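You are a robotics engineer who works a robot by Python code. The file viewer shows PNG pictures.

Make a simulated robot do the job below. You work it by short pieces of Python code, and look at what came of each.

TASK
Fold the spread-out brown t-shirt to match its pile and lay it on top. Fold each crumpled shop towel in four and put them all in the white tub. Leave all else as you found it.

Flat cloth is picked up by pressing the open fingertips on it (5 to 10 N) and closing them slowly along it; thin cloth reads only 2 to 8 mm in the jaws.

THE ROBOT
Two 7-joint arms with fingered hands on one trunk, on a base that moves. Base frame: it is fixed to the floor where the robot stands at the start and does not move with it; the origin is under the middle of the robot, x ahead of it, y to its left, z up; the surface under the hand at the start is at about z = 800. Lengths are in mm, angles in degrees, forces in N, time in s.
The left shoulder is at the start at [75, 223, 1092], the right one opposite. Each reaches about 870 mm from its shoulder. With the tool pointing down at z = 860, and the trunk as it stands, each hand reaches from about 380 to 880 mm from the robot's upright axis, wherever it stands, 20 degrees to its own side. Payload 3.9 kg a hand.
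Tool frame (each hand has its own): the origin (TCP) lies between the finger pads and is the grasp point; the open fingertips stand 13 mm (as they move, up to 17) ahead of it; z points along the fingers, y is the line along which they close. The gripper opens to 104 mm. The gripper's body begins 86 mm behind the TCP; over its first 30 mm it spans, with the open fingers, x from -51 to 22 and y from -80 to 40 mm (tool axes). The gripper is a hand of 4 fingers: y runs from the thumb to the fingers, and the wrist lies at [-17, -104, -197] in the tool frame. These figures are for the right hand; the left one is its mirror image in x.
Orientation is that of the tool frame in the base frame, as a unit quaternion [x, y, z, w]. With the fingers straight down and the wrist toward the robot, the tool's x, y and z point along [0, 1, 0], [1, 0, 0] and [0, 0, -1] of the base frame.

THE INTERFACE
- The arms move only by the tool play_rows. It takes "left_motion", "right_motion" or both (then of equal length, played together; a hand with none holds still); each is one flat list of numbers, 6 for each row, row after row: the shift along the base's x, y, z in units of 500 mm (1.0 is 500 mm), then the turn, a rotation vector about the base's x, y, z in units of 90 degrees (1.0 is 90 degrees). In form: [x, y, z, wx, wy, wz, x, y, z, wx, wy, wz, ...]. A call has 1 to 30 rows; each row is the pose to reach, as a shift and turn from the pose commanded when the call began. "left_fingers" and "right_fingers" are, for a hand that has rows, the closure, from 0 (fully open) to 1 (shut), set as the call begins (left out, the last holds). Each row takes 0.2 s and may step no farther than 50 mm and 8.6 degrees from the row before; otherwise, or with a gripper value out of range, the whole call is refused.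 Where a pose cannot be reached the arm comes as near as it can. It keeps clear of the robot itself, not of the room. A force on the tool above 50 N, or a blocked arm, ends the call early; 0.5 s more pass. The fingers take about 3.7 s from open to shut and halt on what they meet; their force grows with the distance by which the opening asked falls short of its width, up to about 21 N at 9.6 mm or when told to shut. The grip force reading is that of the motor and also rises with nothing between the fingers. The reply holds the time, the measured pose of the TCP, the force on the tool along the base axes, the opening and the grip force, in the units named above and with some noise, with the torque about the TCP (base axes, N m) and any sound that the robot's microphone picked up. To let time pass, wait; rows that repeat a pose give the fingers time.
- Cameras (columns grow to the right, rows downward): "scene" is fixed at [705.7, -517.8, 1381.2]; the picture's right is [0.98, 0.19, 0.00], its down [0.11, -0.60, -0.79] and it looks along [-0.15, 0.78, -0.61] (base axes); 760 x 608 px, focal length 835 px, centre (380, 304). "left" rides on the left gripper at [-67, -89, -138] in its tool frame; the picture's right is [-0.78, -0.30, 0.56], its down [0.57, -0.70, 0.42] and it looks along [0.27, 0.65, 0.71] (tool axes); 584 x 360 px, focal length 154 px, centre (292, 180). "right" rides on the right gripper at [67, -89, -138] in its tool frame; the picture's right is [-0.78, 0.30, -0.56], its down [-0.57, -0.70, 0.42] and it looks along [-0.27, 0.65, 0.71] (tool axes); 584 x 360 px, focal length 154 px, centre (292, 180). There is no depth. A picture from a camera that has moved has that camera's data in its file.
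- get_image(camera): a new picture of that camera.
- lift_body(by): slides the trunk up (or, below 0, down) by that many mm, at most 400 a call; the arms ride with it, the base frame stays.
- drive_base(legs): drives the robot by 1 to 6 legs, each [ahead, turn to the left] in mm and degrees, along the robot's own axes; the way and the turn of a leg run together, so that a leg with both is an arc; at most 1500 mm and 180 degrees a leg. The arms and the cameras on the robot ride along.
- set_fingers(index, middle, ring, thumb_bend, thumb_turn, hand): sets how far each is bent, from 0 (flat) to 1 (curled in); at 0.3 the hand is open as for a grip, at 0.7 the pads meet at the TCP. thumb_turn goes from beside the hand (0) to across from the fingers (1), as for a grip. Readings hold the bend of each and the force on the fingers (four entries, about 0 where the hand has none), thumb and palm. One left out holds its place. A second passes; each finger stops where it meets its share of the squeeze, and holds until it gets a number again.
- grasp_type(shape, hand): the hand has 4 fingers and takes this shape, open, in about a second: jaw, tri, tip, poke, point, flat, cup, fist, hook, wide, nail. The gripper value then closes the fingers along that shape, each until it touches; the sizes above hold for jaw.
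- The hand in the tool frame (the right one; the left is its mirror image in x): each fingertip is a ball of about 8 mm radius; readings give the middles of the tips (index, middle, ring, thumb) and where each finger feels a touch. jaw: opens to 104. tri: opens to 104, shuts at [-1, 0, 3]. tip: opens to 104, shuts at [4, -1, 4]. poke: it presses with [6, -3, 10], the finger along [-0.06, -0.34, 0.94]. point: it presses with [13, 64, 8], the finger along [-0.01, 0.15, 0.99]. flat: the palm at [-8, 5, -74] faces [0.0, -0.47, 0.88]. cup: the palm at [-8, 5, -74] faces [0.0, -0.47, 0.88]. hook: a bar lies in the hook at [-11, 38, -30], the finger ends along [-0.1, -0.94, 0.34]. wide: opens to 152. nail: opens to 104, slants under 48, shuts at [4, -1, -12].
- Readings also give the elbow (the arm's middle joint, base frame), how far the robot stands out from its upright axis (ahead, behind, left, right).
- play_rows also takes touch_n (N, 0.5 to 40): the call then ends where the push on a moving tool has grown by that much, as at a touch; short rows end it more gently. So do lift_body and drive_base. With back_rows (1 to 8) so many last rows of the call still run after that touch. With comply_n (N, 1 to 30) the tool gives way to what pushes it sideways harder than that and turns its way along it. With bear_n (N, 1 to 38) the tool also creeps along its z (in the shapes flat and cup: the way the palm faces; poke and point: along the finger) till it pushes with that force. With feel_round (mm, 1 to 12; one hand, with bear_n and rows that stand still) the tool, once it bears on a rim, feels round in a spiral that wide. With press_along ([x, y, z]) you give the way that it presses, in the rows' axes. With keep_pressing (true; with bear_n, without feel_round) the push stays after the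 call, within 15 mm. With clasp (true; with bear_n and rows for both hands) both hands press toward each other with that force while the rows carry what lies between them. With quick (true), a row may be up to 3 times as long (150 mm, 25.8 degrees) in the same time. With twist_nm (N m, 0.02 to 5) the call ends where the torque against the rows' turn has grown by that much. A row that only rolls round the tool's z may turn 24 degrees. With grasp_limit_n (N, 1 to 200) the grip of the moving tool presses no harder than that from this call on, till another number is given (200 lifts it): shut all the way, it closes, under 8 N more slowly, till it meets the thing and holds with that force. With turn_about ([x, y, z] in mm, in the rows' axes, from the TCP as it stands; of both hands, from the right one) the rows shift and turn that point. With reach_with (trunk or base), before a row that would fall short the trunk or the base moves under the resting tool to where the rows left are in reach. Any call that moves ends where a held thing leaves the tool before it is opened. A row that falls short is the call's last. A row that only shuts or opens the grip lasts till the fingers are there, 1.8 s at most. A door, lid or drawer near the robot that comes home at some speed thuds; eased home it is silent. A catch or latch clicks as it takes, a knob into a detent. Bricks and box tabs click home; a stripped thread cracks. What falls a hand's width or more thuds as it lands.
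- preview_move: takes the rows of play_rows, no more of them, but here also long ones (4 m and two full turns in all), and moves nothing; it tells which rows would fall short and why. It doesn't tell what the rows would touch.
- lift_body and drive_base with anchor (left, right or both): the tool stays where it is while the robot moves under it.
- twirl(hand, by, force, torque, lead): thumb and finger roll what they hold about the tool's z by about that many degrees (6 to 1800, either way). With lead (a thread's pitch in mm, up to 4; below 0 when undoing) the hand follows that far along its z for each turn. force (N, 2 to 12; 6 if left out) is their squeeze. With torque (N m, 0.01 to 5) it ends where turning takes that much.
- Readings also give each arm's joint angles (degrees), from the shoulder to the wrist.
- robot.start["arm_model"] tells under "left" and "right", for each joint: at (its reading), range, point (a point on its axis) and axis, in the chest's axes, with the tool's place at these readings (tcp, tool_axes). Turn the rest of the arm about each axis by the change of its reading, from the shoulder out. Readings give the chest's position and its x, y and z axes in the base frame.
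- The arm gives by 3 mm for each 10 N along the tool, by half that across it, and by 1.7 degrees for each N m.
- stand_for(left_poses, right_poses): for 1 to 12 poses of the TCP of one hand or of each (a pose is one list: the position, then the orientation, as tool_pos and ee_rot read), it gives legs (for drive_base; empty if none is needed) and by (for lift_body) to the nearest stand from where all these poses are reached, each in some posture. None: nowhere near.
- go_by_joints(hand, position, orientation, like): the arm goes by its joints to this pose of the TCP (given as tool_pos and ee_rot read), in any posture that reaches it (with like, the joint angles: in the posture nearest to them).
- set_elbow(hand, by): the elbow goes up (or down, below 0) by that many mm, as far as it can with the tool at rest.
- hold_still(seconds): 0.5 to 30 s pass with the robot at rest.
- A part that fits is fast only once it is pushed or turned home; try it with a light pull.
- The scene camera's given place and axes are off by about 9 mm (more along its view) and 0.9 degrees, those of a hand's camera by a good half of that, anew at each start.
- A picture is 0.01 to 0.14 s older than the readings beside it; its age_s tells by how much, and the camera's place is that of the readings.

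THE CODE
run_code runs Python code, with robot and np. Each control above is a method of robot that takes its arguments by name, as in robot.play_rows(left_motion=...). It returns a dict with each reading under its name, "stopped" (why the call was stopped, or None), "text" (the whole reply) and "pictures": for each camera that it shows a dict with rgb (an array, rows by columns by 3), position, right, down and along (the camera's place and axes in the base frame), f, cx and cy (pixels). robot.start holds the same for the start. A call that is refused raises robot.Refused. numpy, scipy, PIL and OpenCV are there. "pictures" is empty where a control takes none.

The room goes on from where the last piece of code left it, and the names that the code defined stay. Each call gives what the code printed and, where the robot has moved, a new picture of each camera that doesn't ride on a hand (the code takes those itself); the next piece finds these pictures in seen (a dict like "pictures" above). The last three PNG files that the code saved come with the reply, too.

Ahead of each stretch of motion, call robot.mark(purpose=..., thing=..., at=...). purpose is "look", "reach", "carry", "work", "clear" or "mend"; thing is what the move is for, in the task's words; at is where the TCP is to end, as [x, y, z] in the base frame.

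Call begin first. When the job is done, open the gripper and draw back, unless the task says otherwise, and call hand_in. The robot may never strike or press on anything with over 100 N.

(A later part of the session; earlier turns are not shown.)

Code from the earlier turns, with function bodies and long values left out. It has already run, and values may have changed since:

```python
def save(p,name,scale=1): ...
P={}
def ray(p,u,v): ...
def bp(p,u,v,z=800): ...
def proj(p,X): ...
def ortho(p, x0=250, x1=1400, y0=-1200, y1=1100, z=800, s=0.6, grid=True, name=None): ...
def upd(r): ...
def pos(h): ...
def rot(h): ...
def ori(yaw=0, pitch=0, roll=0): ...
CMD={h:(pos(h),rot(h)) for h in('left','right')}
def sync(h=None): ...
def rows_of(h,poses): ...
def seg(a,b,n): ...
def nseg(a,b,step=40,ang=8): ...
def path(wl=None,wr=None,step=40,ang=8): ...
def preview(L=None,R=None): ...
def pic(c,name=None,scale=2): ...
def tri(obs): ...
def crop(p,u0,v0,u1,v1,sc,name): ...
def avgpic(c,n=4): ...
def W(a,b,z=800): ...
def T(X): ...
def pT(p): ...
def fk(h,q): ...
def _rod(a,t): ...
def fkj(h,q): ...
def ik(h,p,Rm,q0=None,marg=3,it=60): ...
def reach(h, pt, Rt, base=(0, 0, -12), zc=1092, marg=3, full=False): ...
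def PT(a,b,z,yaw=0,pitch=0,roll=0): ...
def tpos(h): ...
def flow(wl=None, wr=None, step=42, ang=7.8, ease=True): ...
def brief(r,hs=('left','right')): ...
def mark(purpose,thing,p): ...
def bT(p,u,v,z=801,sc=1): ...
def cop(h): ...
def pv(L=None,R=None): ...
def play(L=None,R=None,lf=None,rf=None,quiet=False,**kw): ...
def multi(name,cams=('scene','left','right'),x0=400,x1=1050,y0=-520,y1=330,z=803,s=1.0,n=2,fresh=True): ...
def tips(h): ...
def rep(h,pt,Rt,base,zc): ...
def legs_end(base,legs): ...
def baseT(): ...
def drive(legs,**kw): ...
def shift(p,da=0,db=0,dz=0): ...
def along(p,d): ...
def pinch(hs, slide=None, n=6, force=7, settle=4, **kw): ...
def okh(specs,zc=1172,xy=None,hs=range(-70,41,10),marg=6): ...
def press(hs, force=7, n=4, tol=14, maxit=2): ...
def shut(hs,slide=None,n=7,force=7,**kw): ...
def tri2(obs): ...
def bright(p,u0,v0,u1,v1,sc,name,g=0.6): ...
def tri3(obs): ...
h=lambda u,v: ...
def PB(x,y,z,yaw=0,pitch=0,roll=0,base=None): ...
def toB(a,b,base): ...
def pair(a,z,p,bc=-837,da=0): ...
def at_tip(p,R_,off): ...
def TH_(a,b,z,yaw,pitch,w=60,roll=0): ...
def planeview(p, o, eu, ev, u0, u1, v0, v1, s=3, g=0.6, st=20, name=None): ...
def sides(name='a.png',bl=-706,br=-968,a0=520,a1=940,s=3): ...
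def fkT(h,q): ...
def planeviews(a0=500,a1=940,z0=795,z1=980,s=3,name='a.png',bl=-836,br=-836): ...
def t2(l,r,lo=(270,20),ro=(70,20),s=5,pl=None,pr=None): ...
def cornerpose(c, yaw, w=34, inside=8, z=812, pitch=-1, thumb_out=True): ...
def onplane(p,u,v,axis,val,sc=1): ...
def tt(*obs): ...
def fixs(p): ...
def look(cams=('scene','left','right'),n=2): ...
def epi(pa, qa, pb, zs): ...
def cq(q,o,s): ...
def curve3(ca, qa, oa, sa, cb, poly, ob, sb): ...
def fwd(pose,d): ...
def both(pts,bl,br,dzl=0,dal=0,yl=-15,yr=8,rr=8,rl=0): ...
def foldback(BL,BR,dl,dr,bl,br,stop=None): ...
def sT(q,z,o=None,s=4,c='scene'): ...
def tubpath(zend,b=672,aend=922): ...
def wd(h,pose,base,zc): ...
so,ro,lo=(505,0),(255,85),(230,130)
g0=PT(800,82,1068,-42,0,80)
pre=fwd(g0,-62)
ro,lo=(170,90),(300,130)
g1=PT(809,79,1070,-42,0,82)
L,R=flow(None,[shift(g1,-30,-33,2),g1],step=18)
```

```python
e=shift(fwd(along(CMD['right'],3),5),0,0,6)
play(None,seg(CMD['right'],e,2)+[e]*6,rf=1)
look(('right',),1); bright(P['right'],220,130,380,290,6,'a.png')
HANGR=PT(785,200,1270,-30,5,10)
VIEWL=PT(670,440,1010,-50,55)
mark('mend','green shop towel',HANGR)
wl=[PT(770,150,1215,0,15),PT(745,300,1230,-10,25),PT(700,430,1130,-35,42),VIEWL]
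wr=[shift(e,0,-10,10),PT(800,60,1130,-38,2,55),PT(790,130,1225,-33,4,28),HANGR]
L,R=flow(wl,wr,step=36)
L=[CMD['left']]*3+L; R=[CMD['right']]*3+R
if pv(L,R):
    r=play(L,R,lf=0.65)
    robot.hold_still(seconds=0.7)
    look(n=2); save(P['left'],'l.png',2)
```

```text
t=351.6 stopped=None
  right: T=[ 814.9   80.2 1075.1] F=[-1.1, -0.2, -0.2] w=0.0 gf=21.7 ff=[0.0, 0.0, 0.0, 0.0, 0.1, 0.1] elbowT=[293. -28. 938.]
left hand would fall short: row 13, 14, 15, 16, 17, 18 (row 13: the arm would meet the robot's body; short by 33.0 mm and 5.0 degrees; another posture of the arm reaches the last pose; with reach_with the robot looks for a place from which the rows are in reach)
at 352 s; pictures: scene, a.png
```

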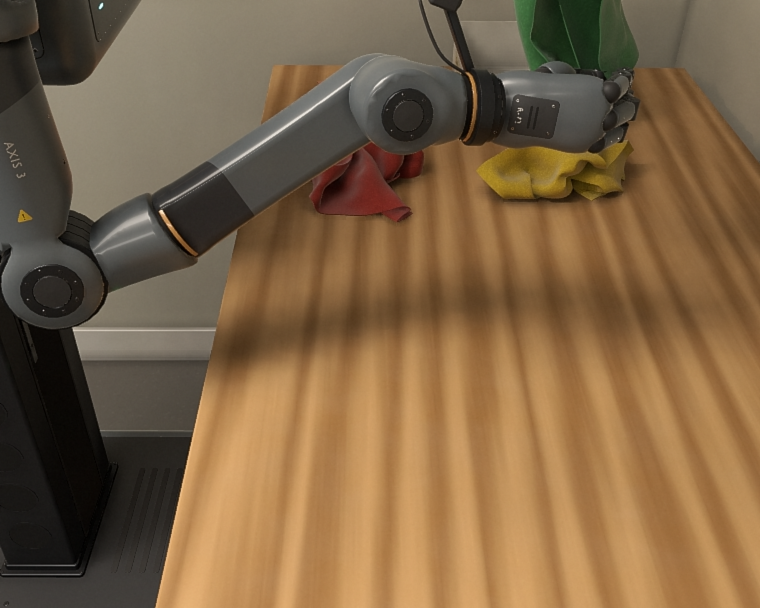

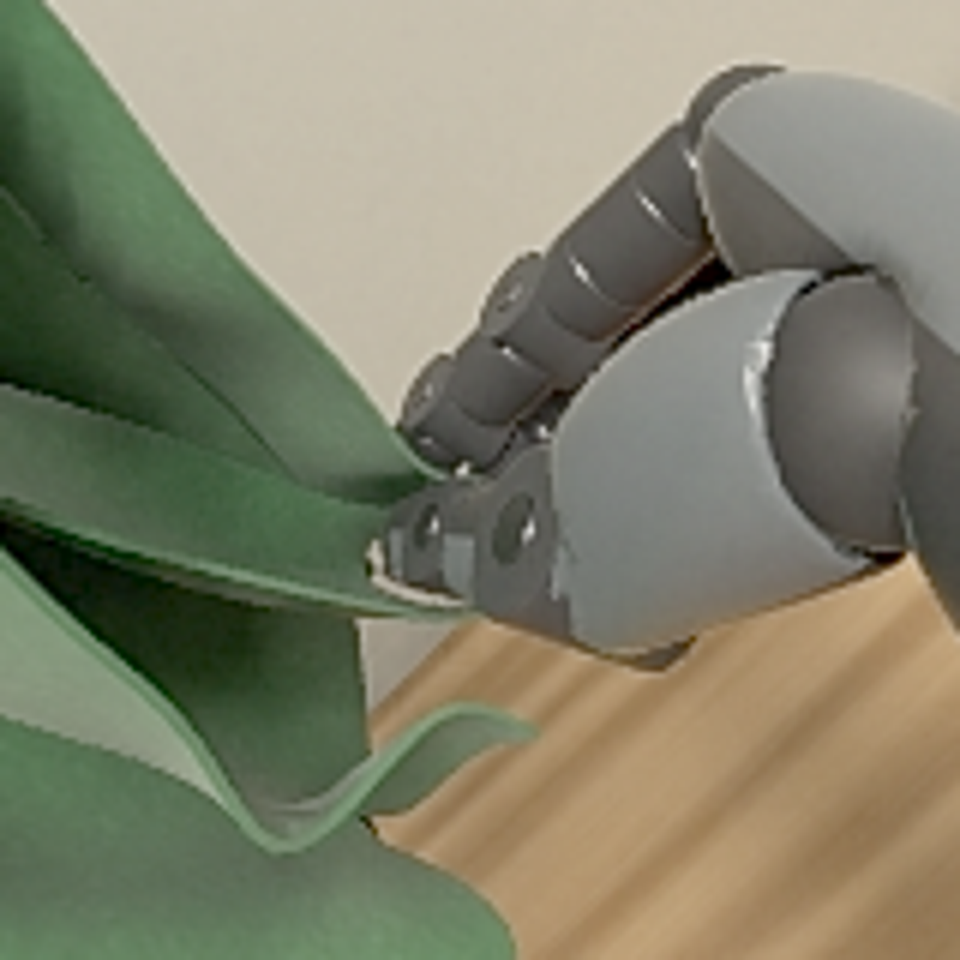

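```python
e2=shift(e,12,-42,8)
play(None,seg(CMD['right'],e2,3))
look(n=1); bright(P['right'],180,90,380,290,5,'r.png'); bright(P['left'],290,130,490,310,5,'l.png')
```

```text
t=353.8 stopped=None
  right: T=[ 826.4   38.4 1083.6] F=[-1.1, 0.4, 0.2] w=0.0 gf=20.4 ff=[0.0, 0.1, 0.0, 0.0, 0.0, 0.0] elbowT=[304. -72. 947.]
at 354 s; pictures: scene, r.png, l.png
```

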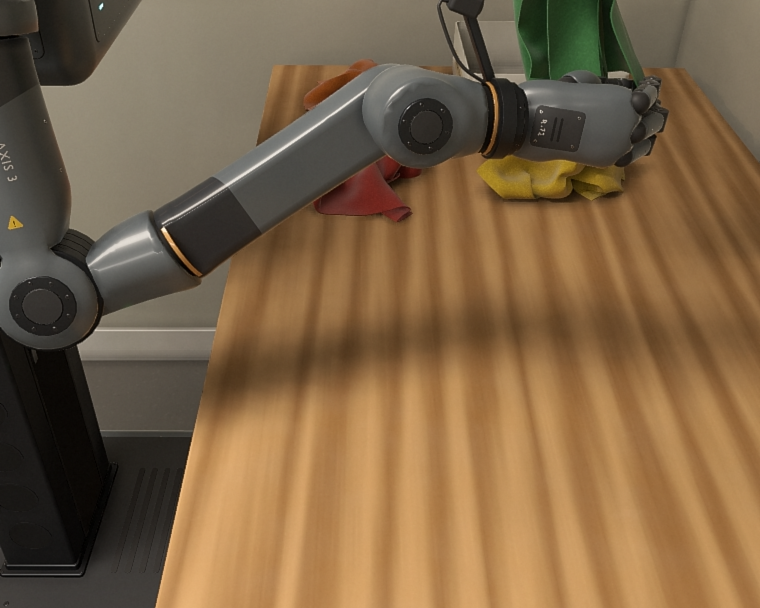

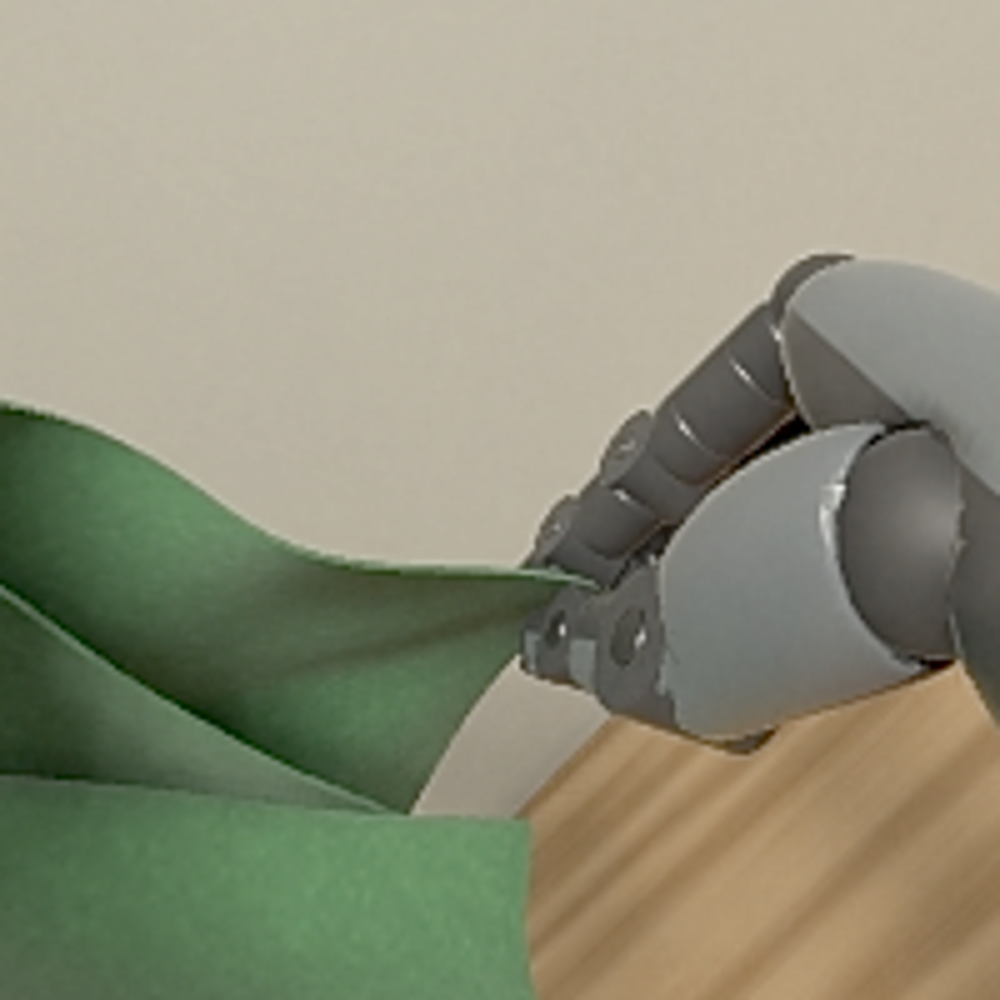

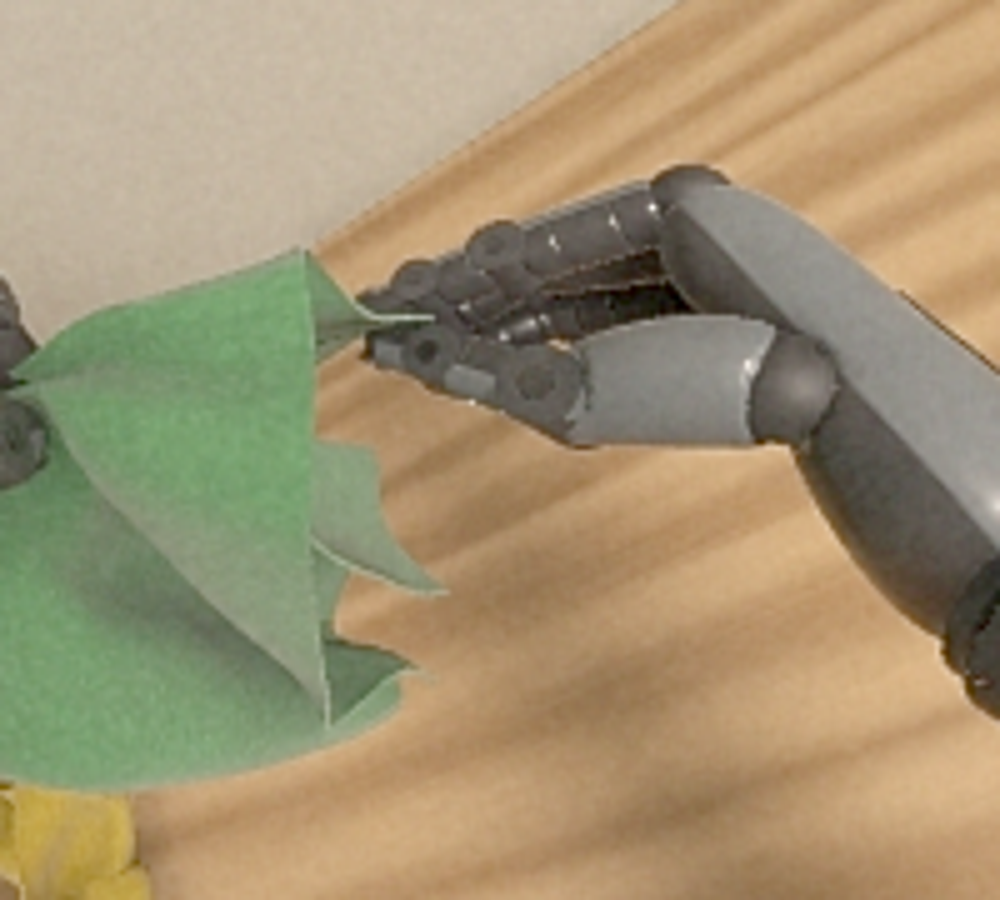

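```python
VIEWL=PT(730,440,1015,-45,48)
wl=[PT(775,160,1215,0,15),PT(790,310,1220,-10,22),PT(770,430,1130,-30,36),VIEWL]
wr=[shift(e2,-4,-6,14),PT(805,50,1150,-36,2,52),PT(790,130,1230,-33,4,28),HANGR]
L,R=flow(wl,wr,step=36)
L=[CMD['left']]*3+L; R=[CMD['right']]*3+R
if pv(L,R):
    r=play(L,R,lf=0.65)
    if not r['stopped']:
        robot.hold_still(seconds=0.7)
    look(n=2); save(P['left'],'l.png',2)
```

```text
every row is in reach
t=361.5 stopped=None
  left: T=[ 729.4  438.1 1015.3] F=[-0.2, 0.4, -0.7] w=35.1 gf=0.0 ff=[0.0, 0.0, 0.0, 0.1, 0.0, 0.0] elbowT=[ 265.  722. 1118.]
  right: T=[ 785.1  199.7 1270.2] F=[-0.8, -0.2, -0.9] w=0.0 gf=21.1 ff=[0.1, 0.1, 0.0, 0.0, 0.1, 0.0] elbowT=[ 560.  -74. 1279.]
at 363 s; pictures: scene, l.png
```

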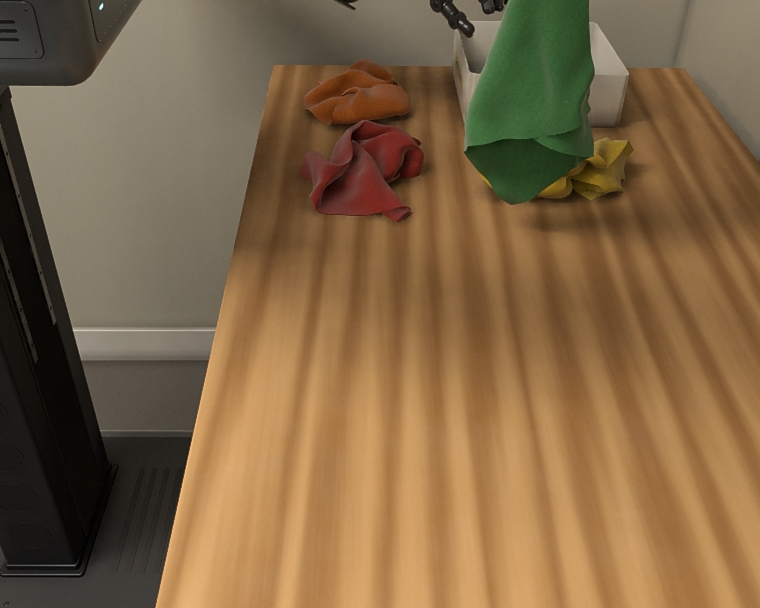

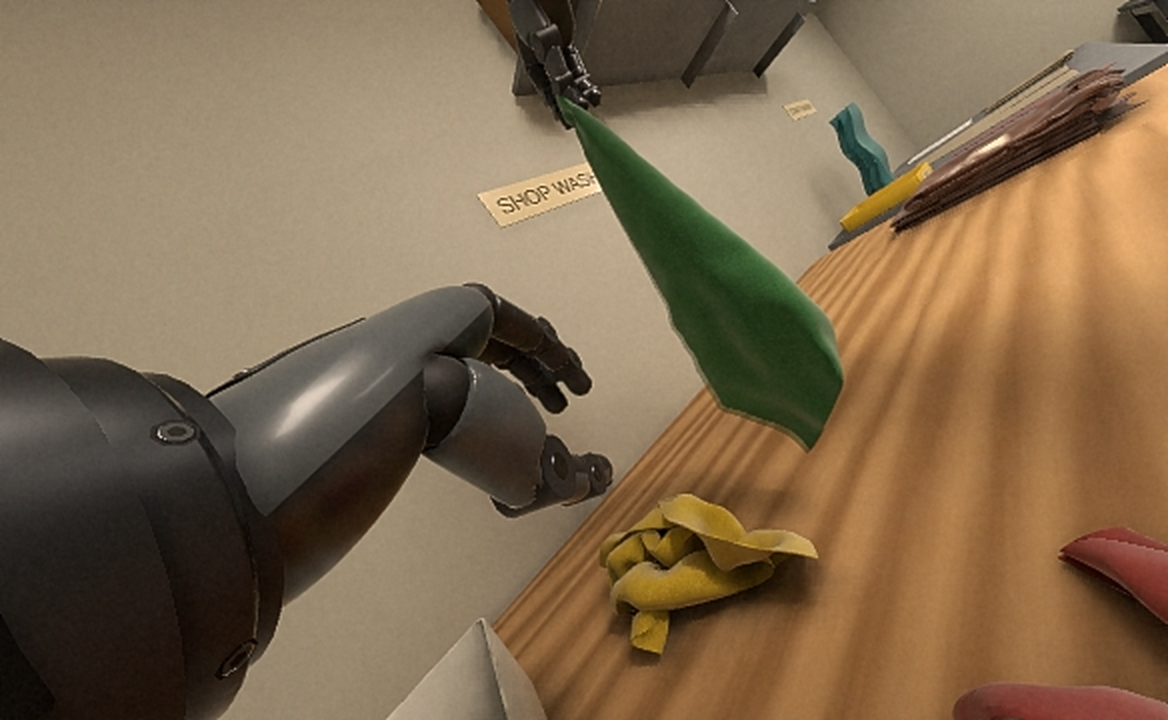

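```python
look(n=4); bright(P['scene'],450,0,620,215,5,'a.png'); bright(P['right'],150,140,400,360,4,'r.png'); bright(P['left'],260,30,440,240,5,'l.png')
```

```text
at 365 s; pictures: a.png, r.png, l.png
```

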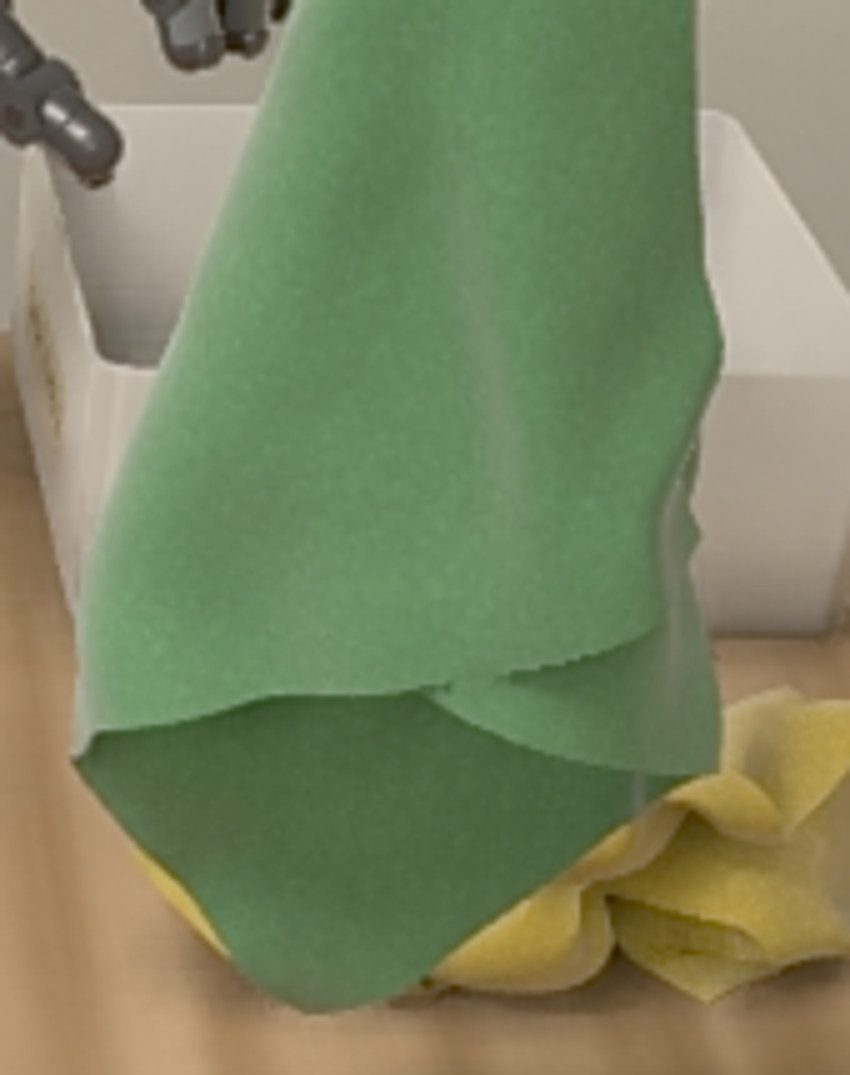

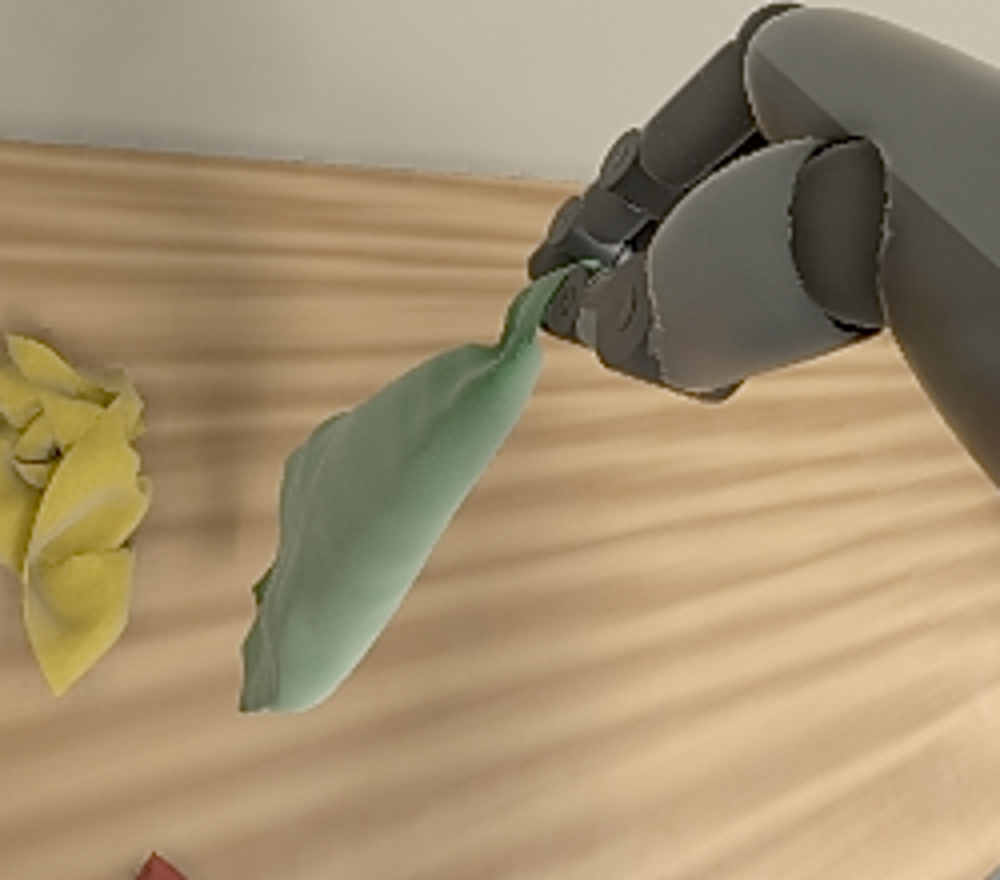

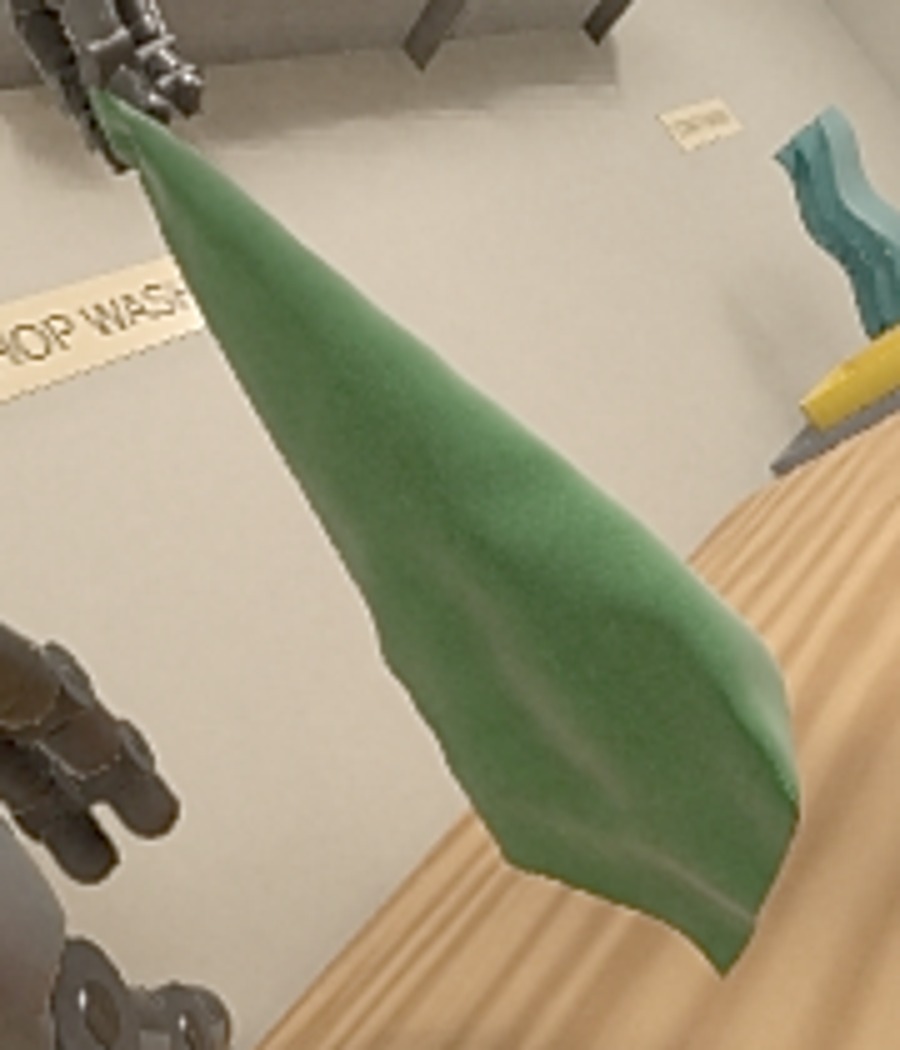

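```python
mark('work','green shop towel',PT(790,200,1285,-15,62,10))
L,R=flow(None,[PT(790,200,1285,-15,62,10)],step=38,ang=8.3)
if pv(None,R):
    play(None,R); robot.hold_still(seconds=0.7)
    look(n=2); bright(P['scene'],430,0,650,230,4,'a.png'); bright(P['left'],240,20,460,250,4,'l.png'); save(P['right'],'r.png',2)
```

```text
every row is in reach
t=367.6 stopped=None
  right: T=[ 790.   200.3 1284.9] F=[-1.8, -0.3, -0.5] w=0.0 gf=21.2 ff=[0.0, 0.0, 0.1, 0.0, 0.0, 0.1] elbowT=[ 541. -104. 1321.]
at 369 s; pictures: scene, a.png, l.png, r.png
```

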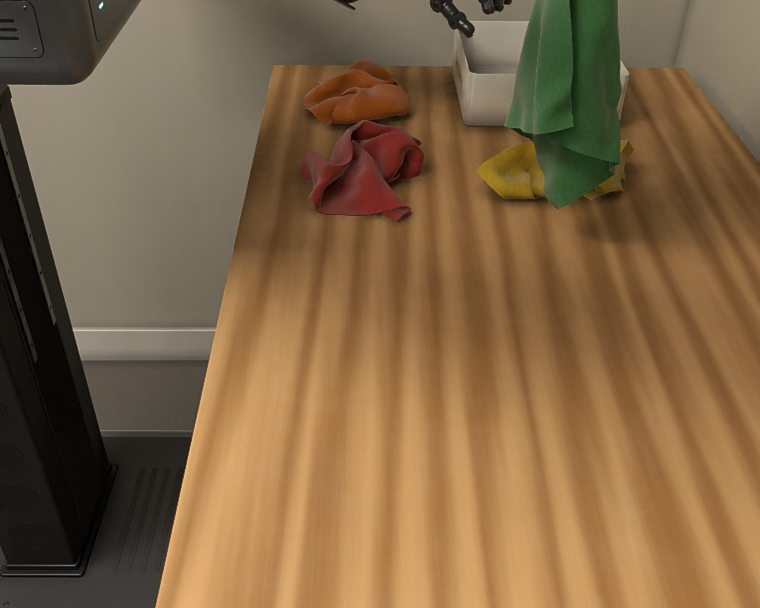

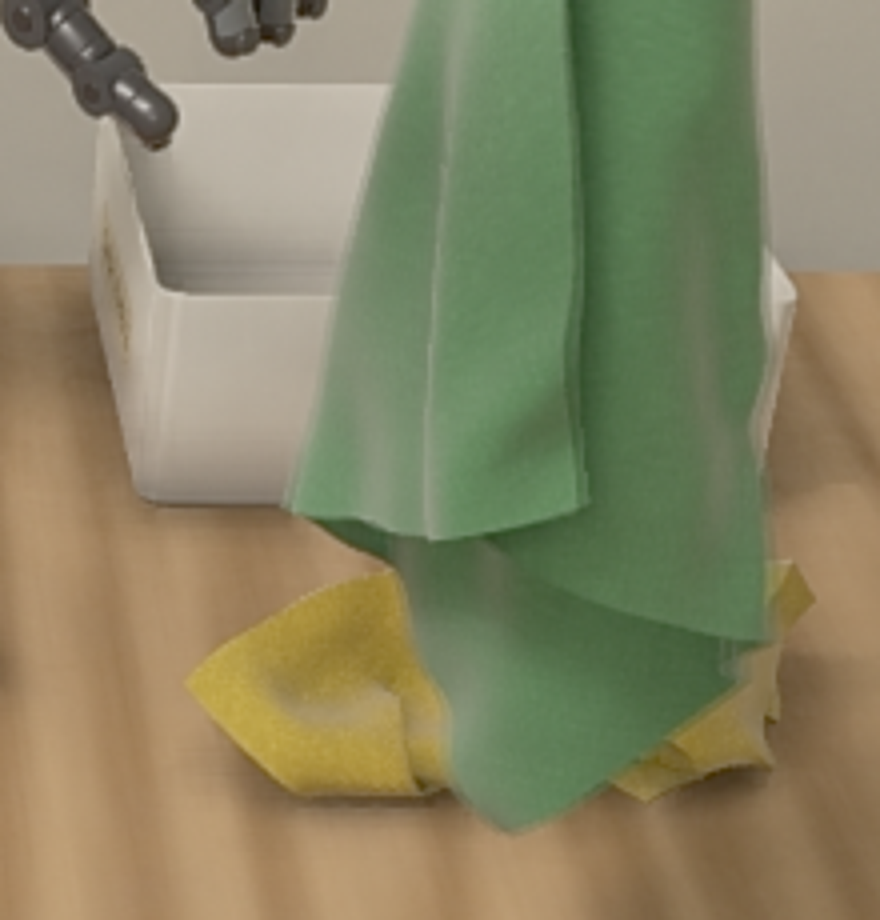

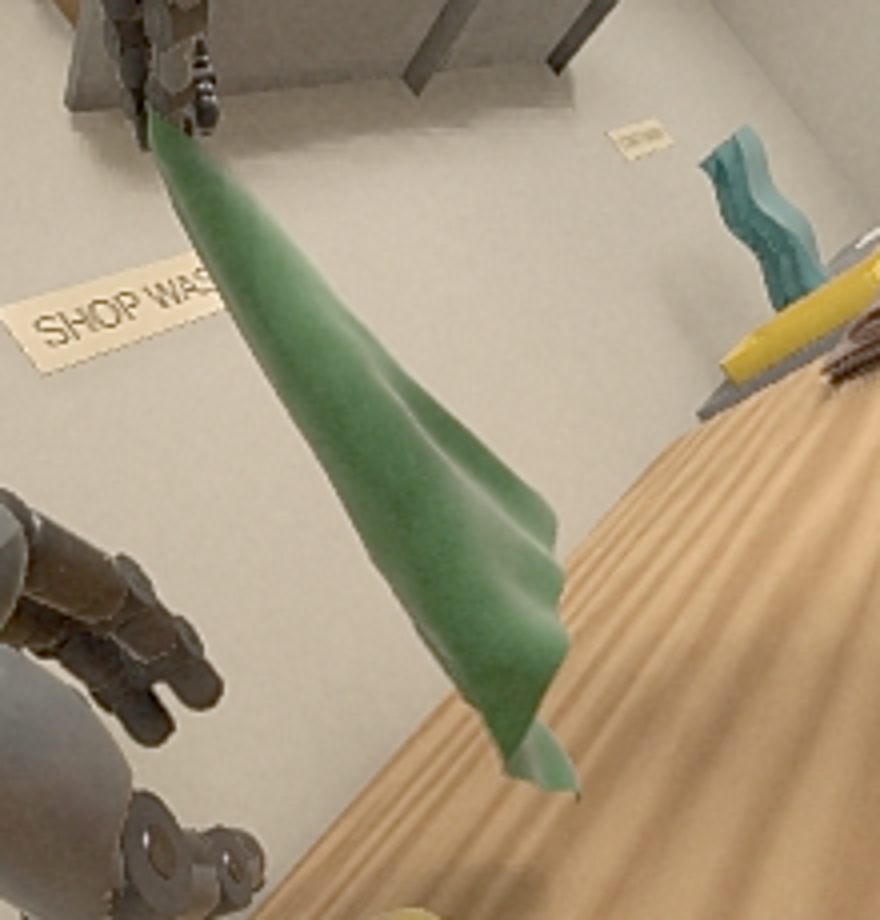

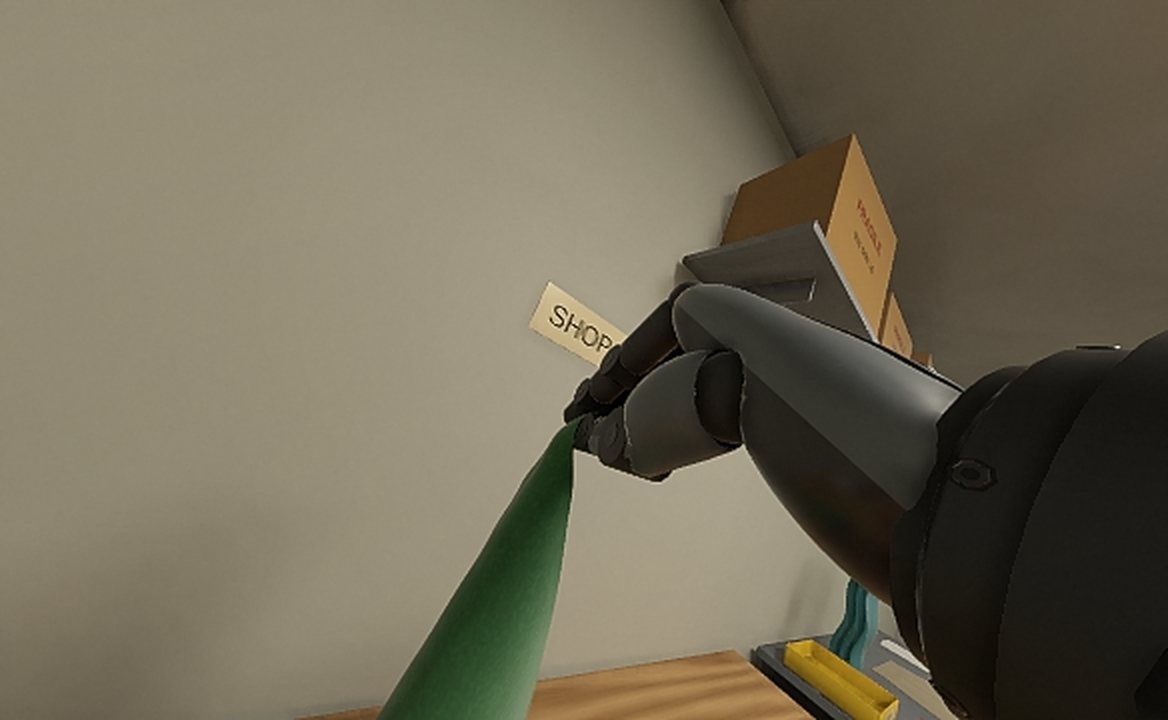

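```python
for tgt in (PT(785,160,1275,0,8,-42),PT(785,150,1270,0,15,-35),PT(785,140,1270,10,20,-30)):
    L,R=flow(None,[tgt],step=38,ang=8.3)
    if pv(None,R): break
else: R=None
if R:
    mark('work','green shop towel',tgt)
    play(None,R); robot.hold_still(seconds=0.7)
    look(n=2); bright(P['scene'],430,0,680,250,4,'a.png'); bright(P['left'],240,20,480,250,4,'l.png'); save(P['right'],'r.png',2)
```

```text
every row is in reach
t=374.1 stopped=None
  right: T=[ 785.2  159.2 1275. ] F=[-1.0, -0.6, -0.6] w=0.0 gf=21.2 ff=[0.0, 0.1, 0.0, 0.0, 0.0, 0.1] elbowT=[ 527.  -61. 1393.]
at 376 s; pictures: scene, a.png, l.png, r.png
```

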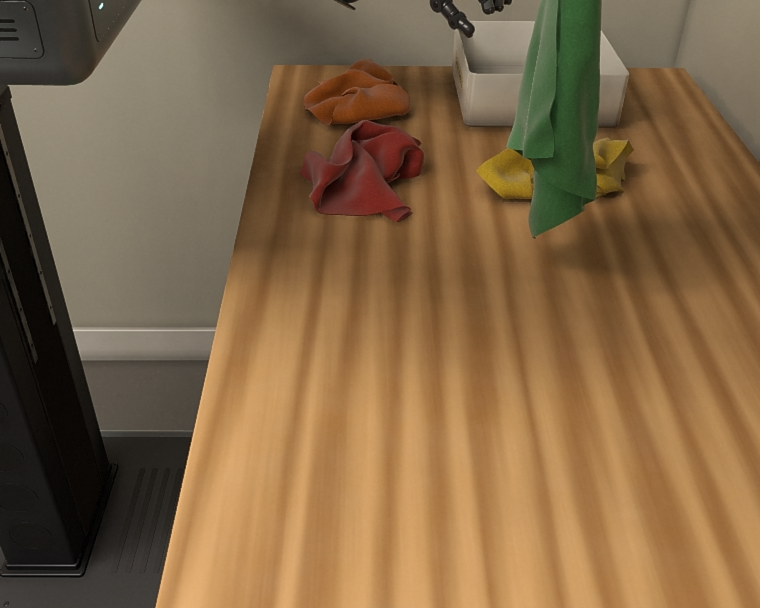

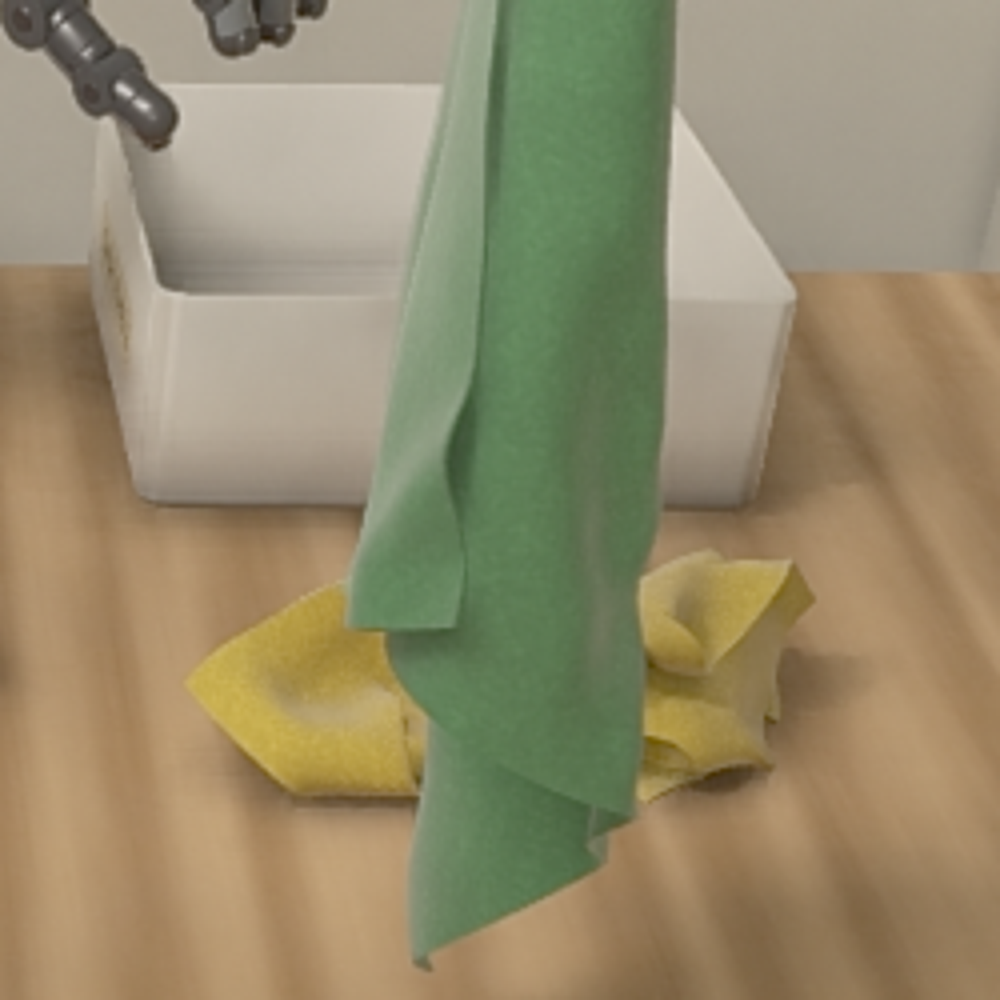

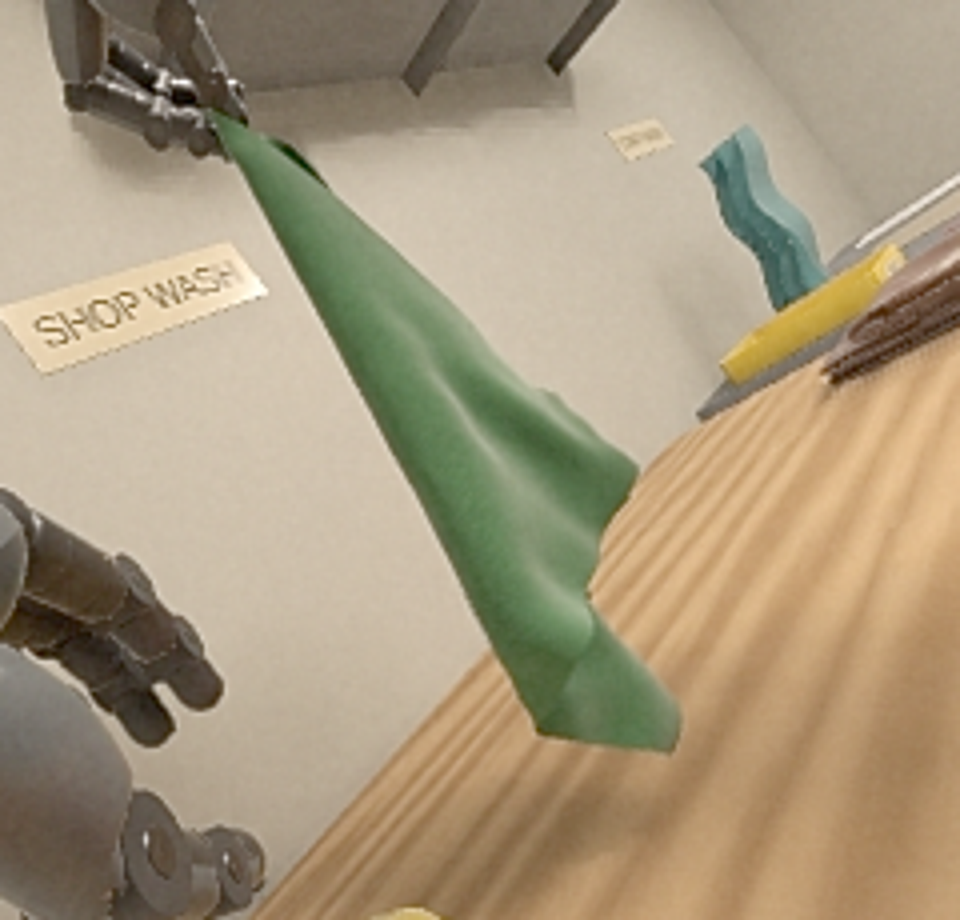

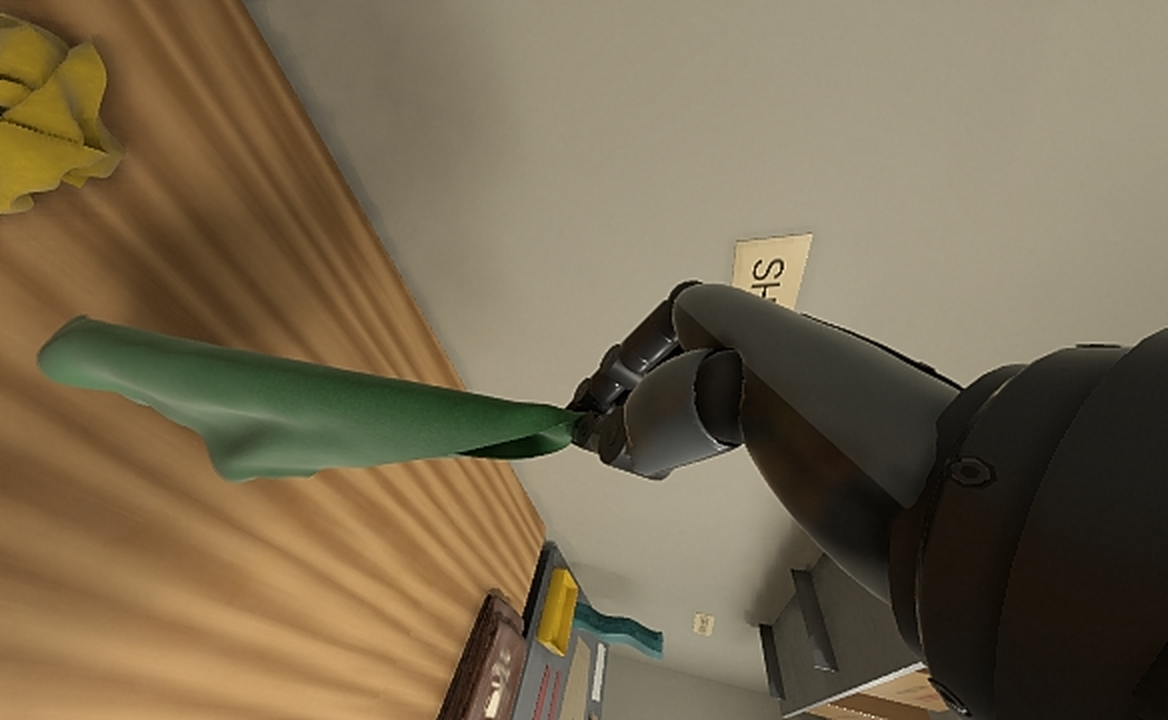

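```python
mark('mend','green shop towel',PT(905,120,1110,0,35,0))
wr=[PT(800,158,1240,0,14,-32),PT(850,140,1175,0,25,-15),PT(915,120,1105,0,38,0)]
wl=[PT(715,400,1000,-40,38),PT(690,320,970,-30,20),PT(675,240,930,-20,3)]
L,R=flow(wl,wr,step=24,ang=7)
if pv(L,R):
    play(L,R,lf=0.7)
    look(n=2); bright(P['scene'],430,100,760,380,3,'r.png'); bright(P['left'],240,20,520,300,4,'l.png')
    multi('a.png',('scene','left'),x0=680,x1=950,y0=20,y1=300,z=803,s=2,fresh=False)
```

```text
every row is in reach
t=379.1 stopped=None
  left: T=[675.8 241.4 929.7] F=[0.0, 0.2, -0.3] w=30.9 gf=0.0 ff=[0.0, 0.1, 0.0, 0.0, 0.0, 0.1] elbowT=[ 453.  621. 1068.]
  right: T=[ 915.4  119.1 1105. ] F=[-1.2, -0.4, -0.3] w=0.0 gf=21.1 ff=[0.0, 0.0, 0.1, 0.0, 0.0, 0.0] elbowT=[ 509. -175. 1250.]
at 379 s; pictures: scene, r.png, l.png, a.png
```

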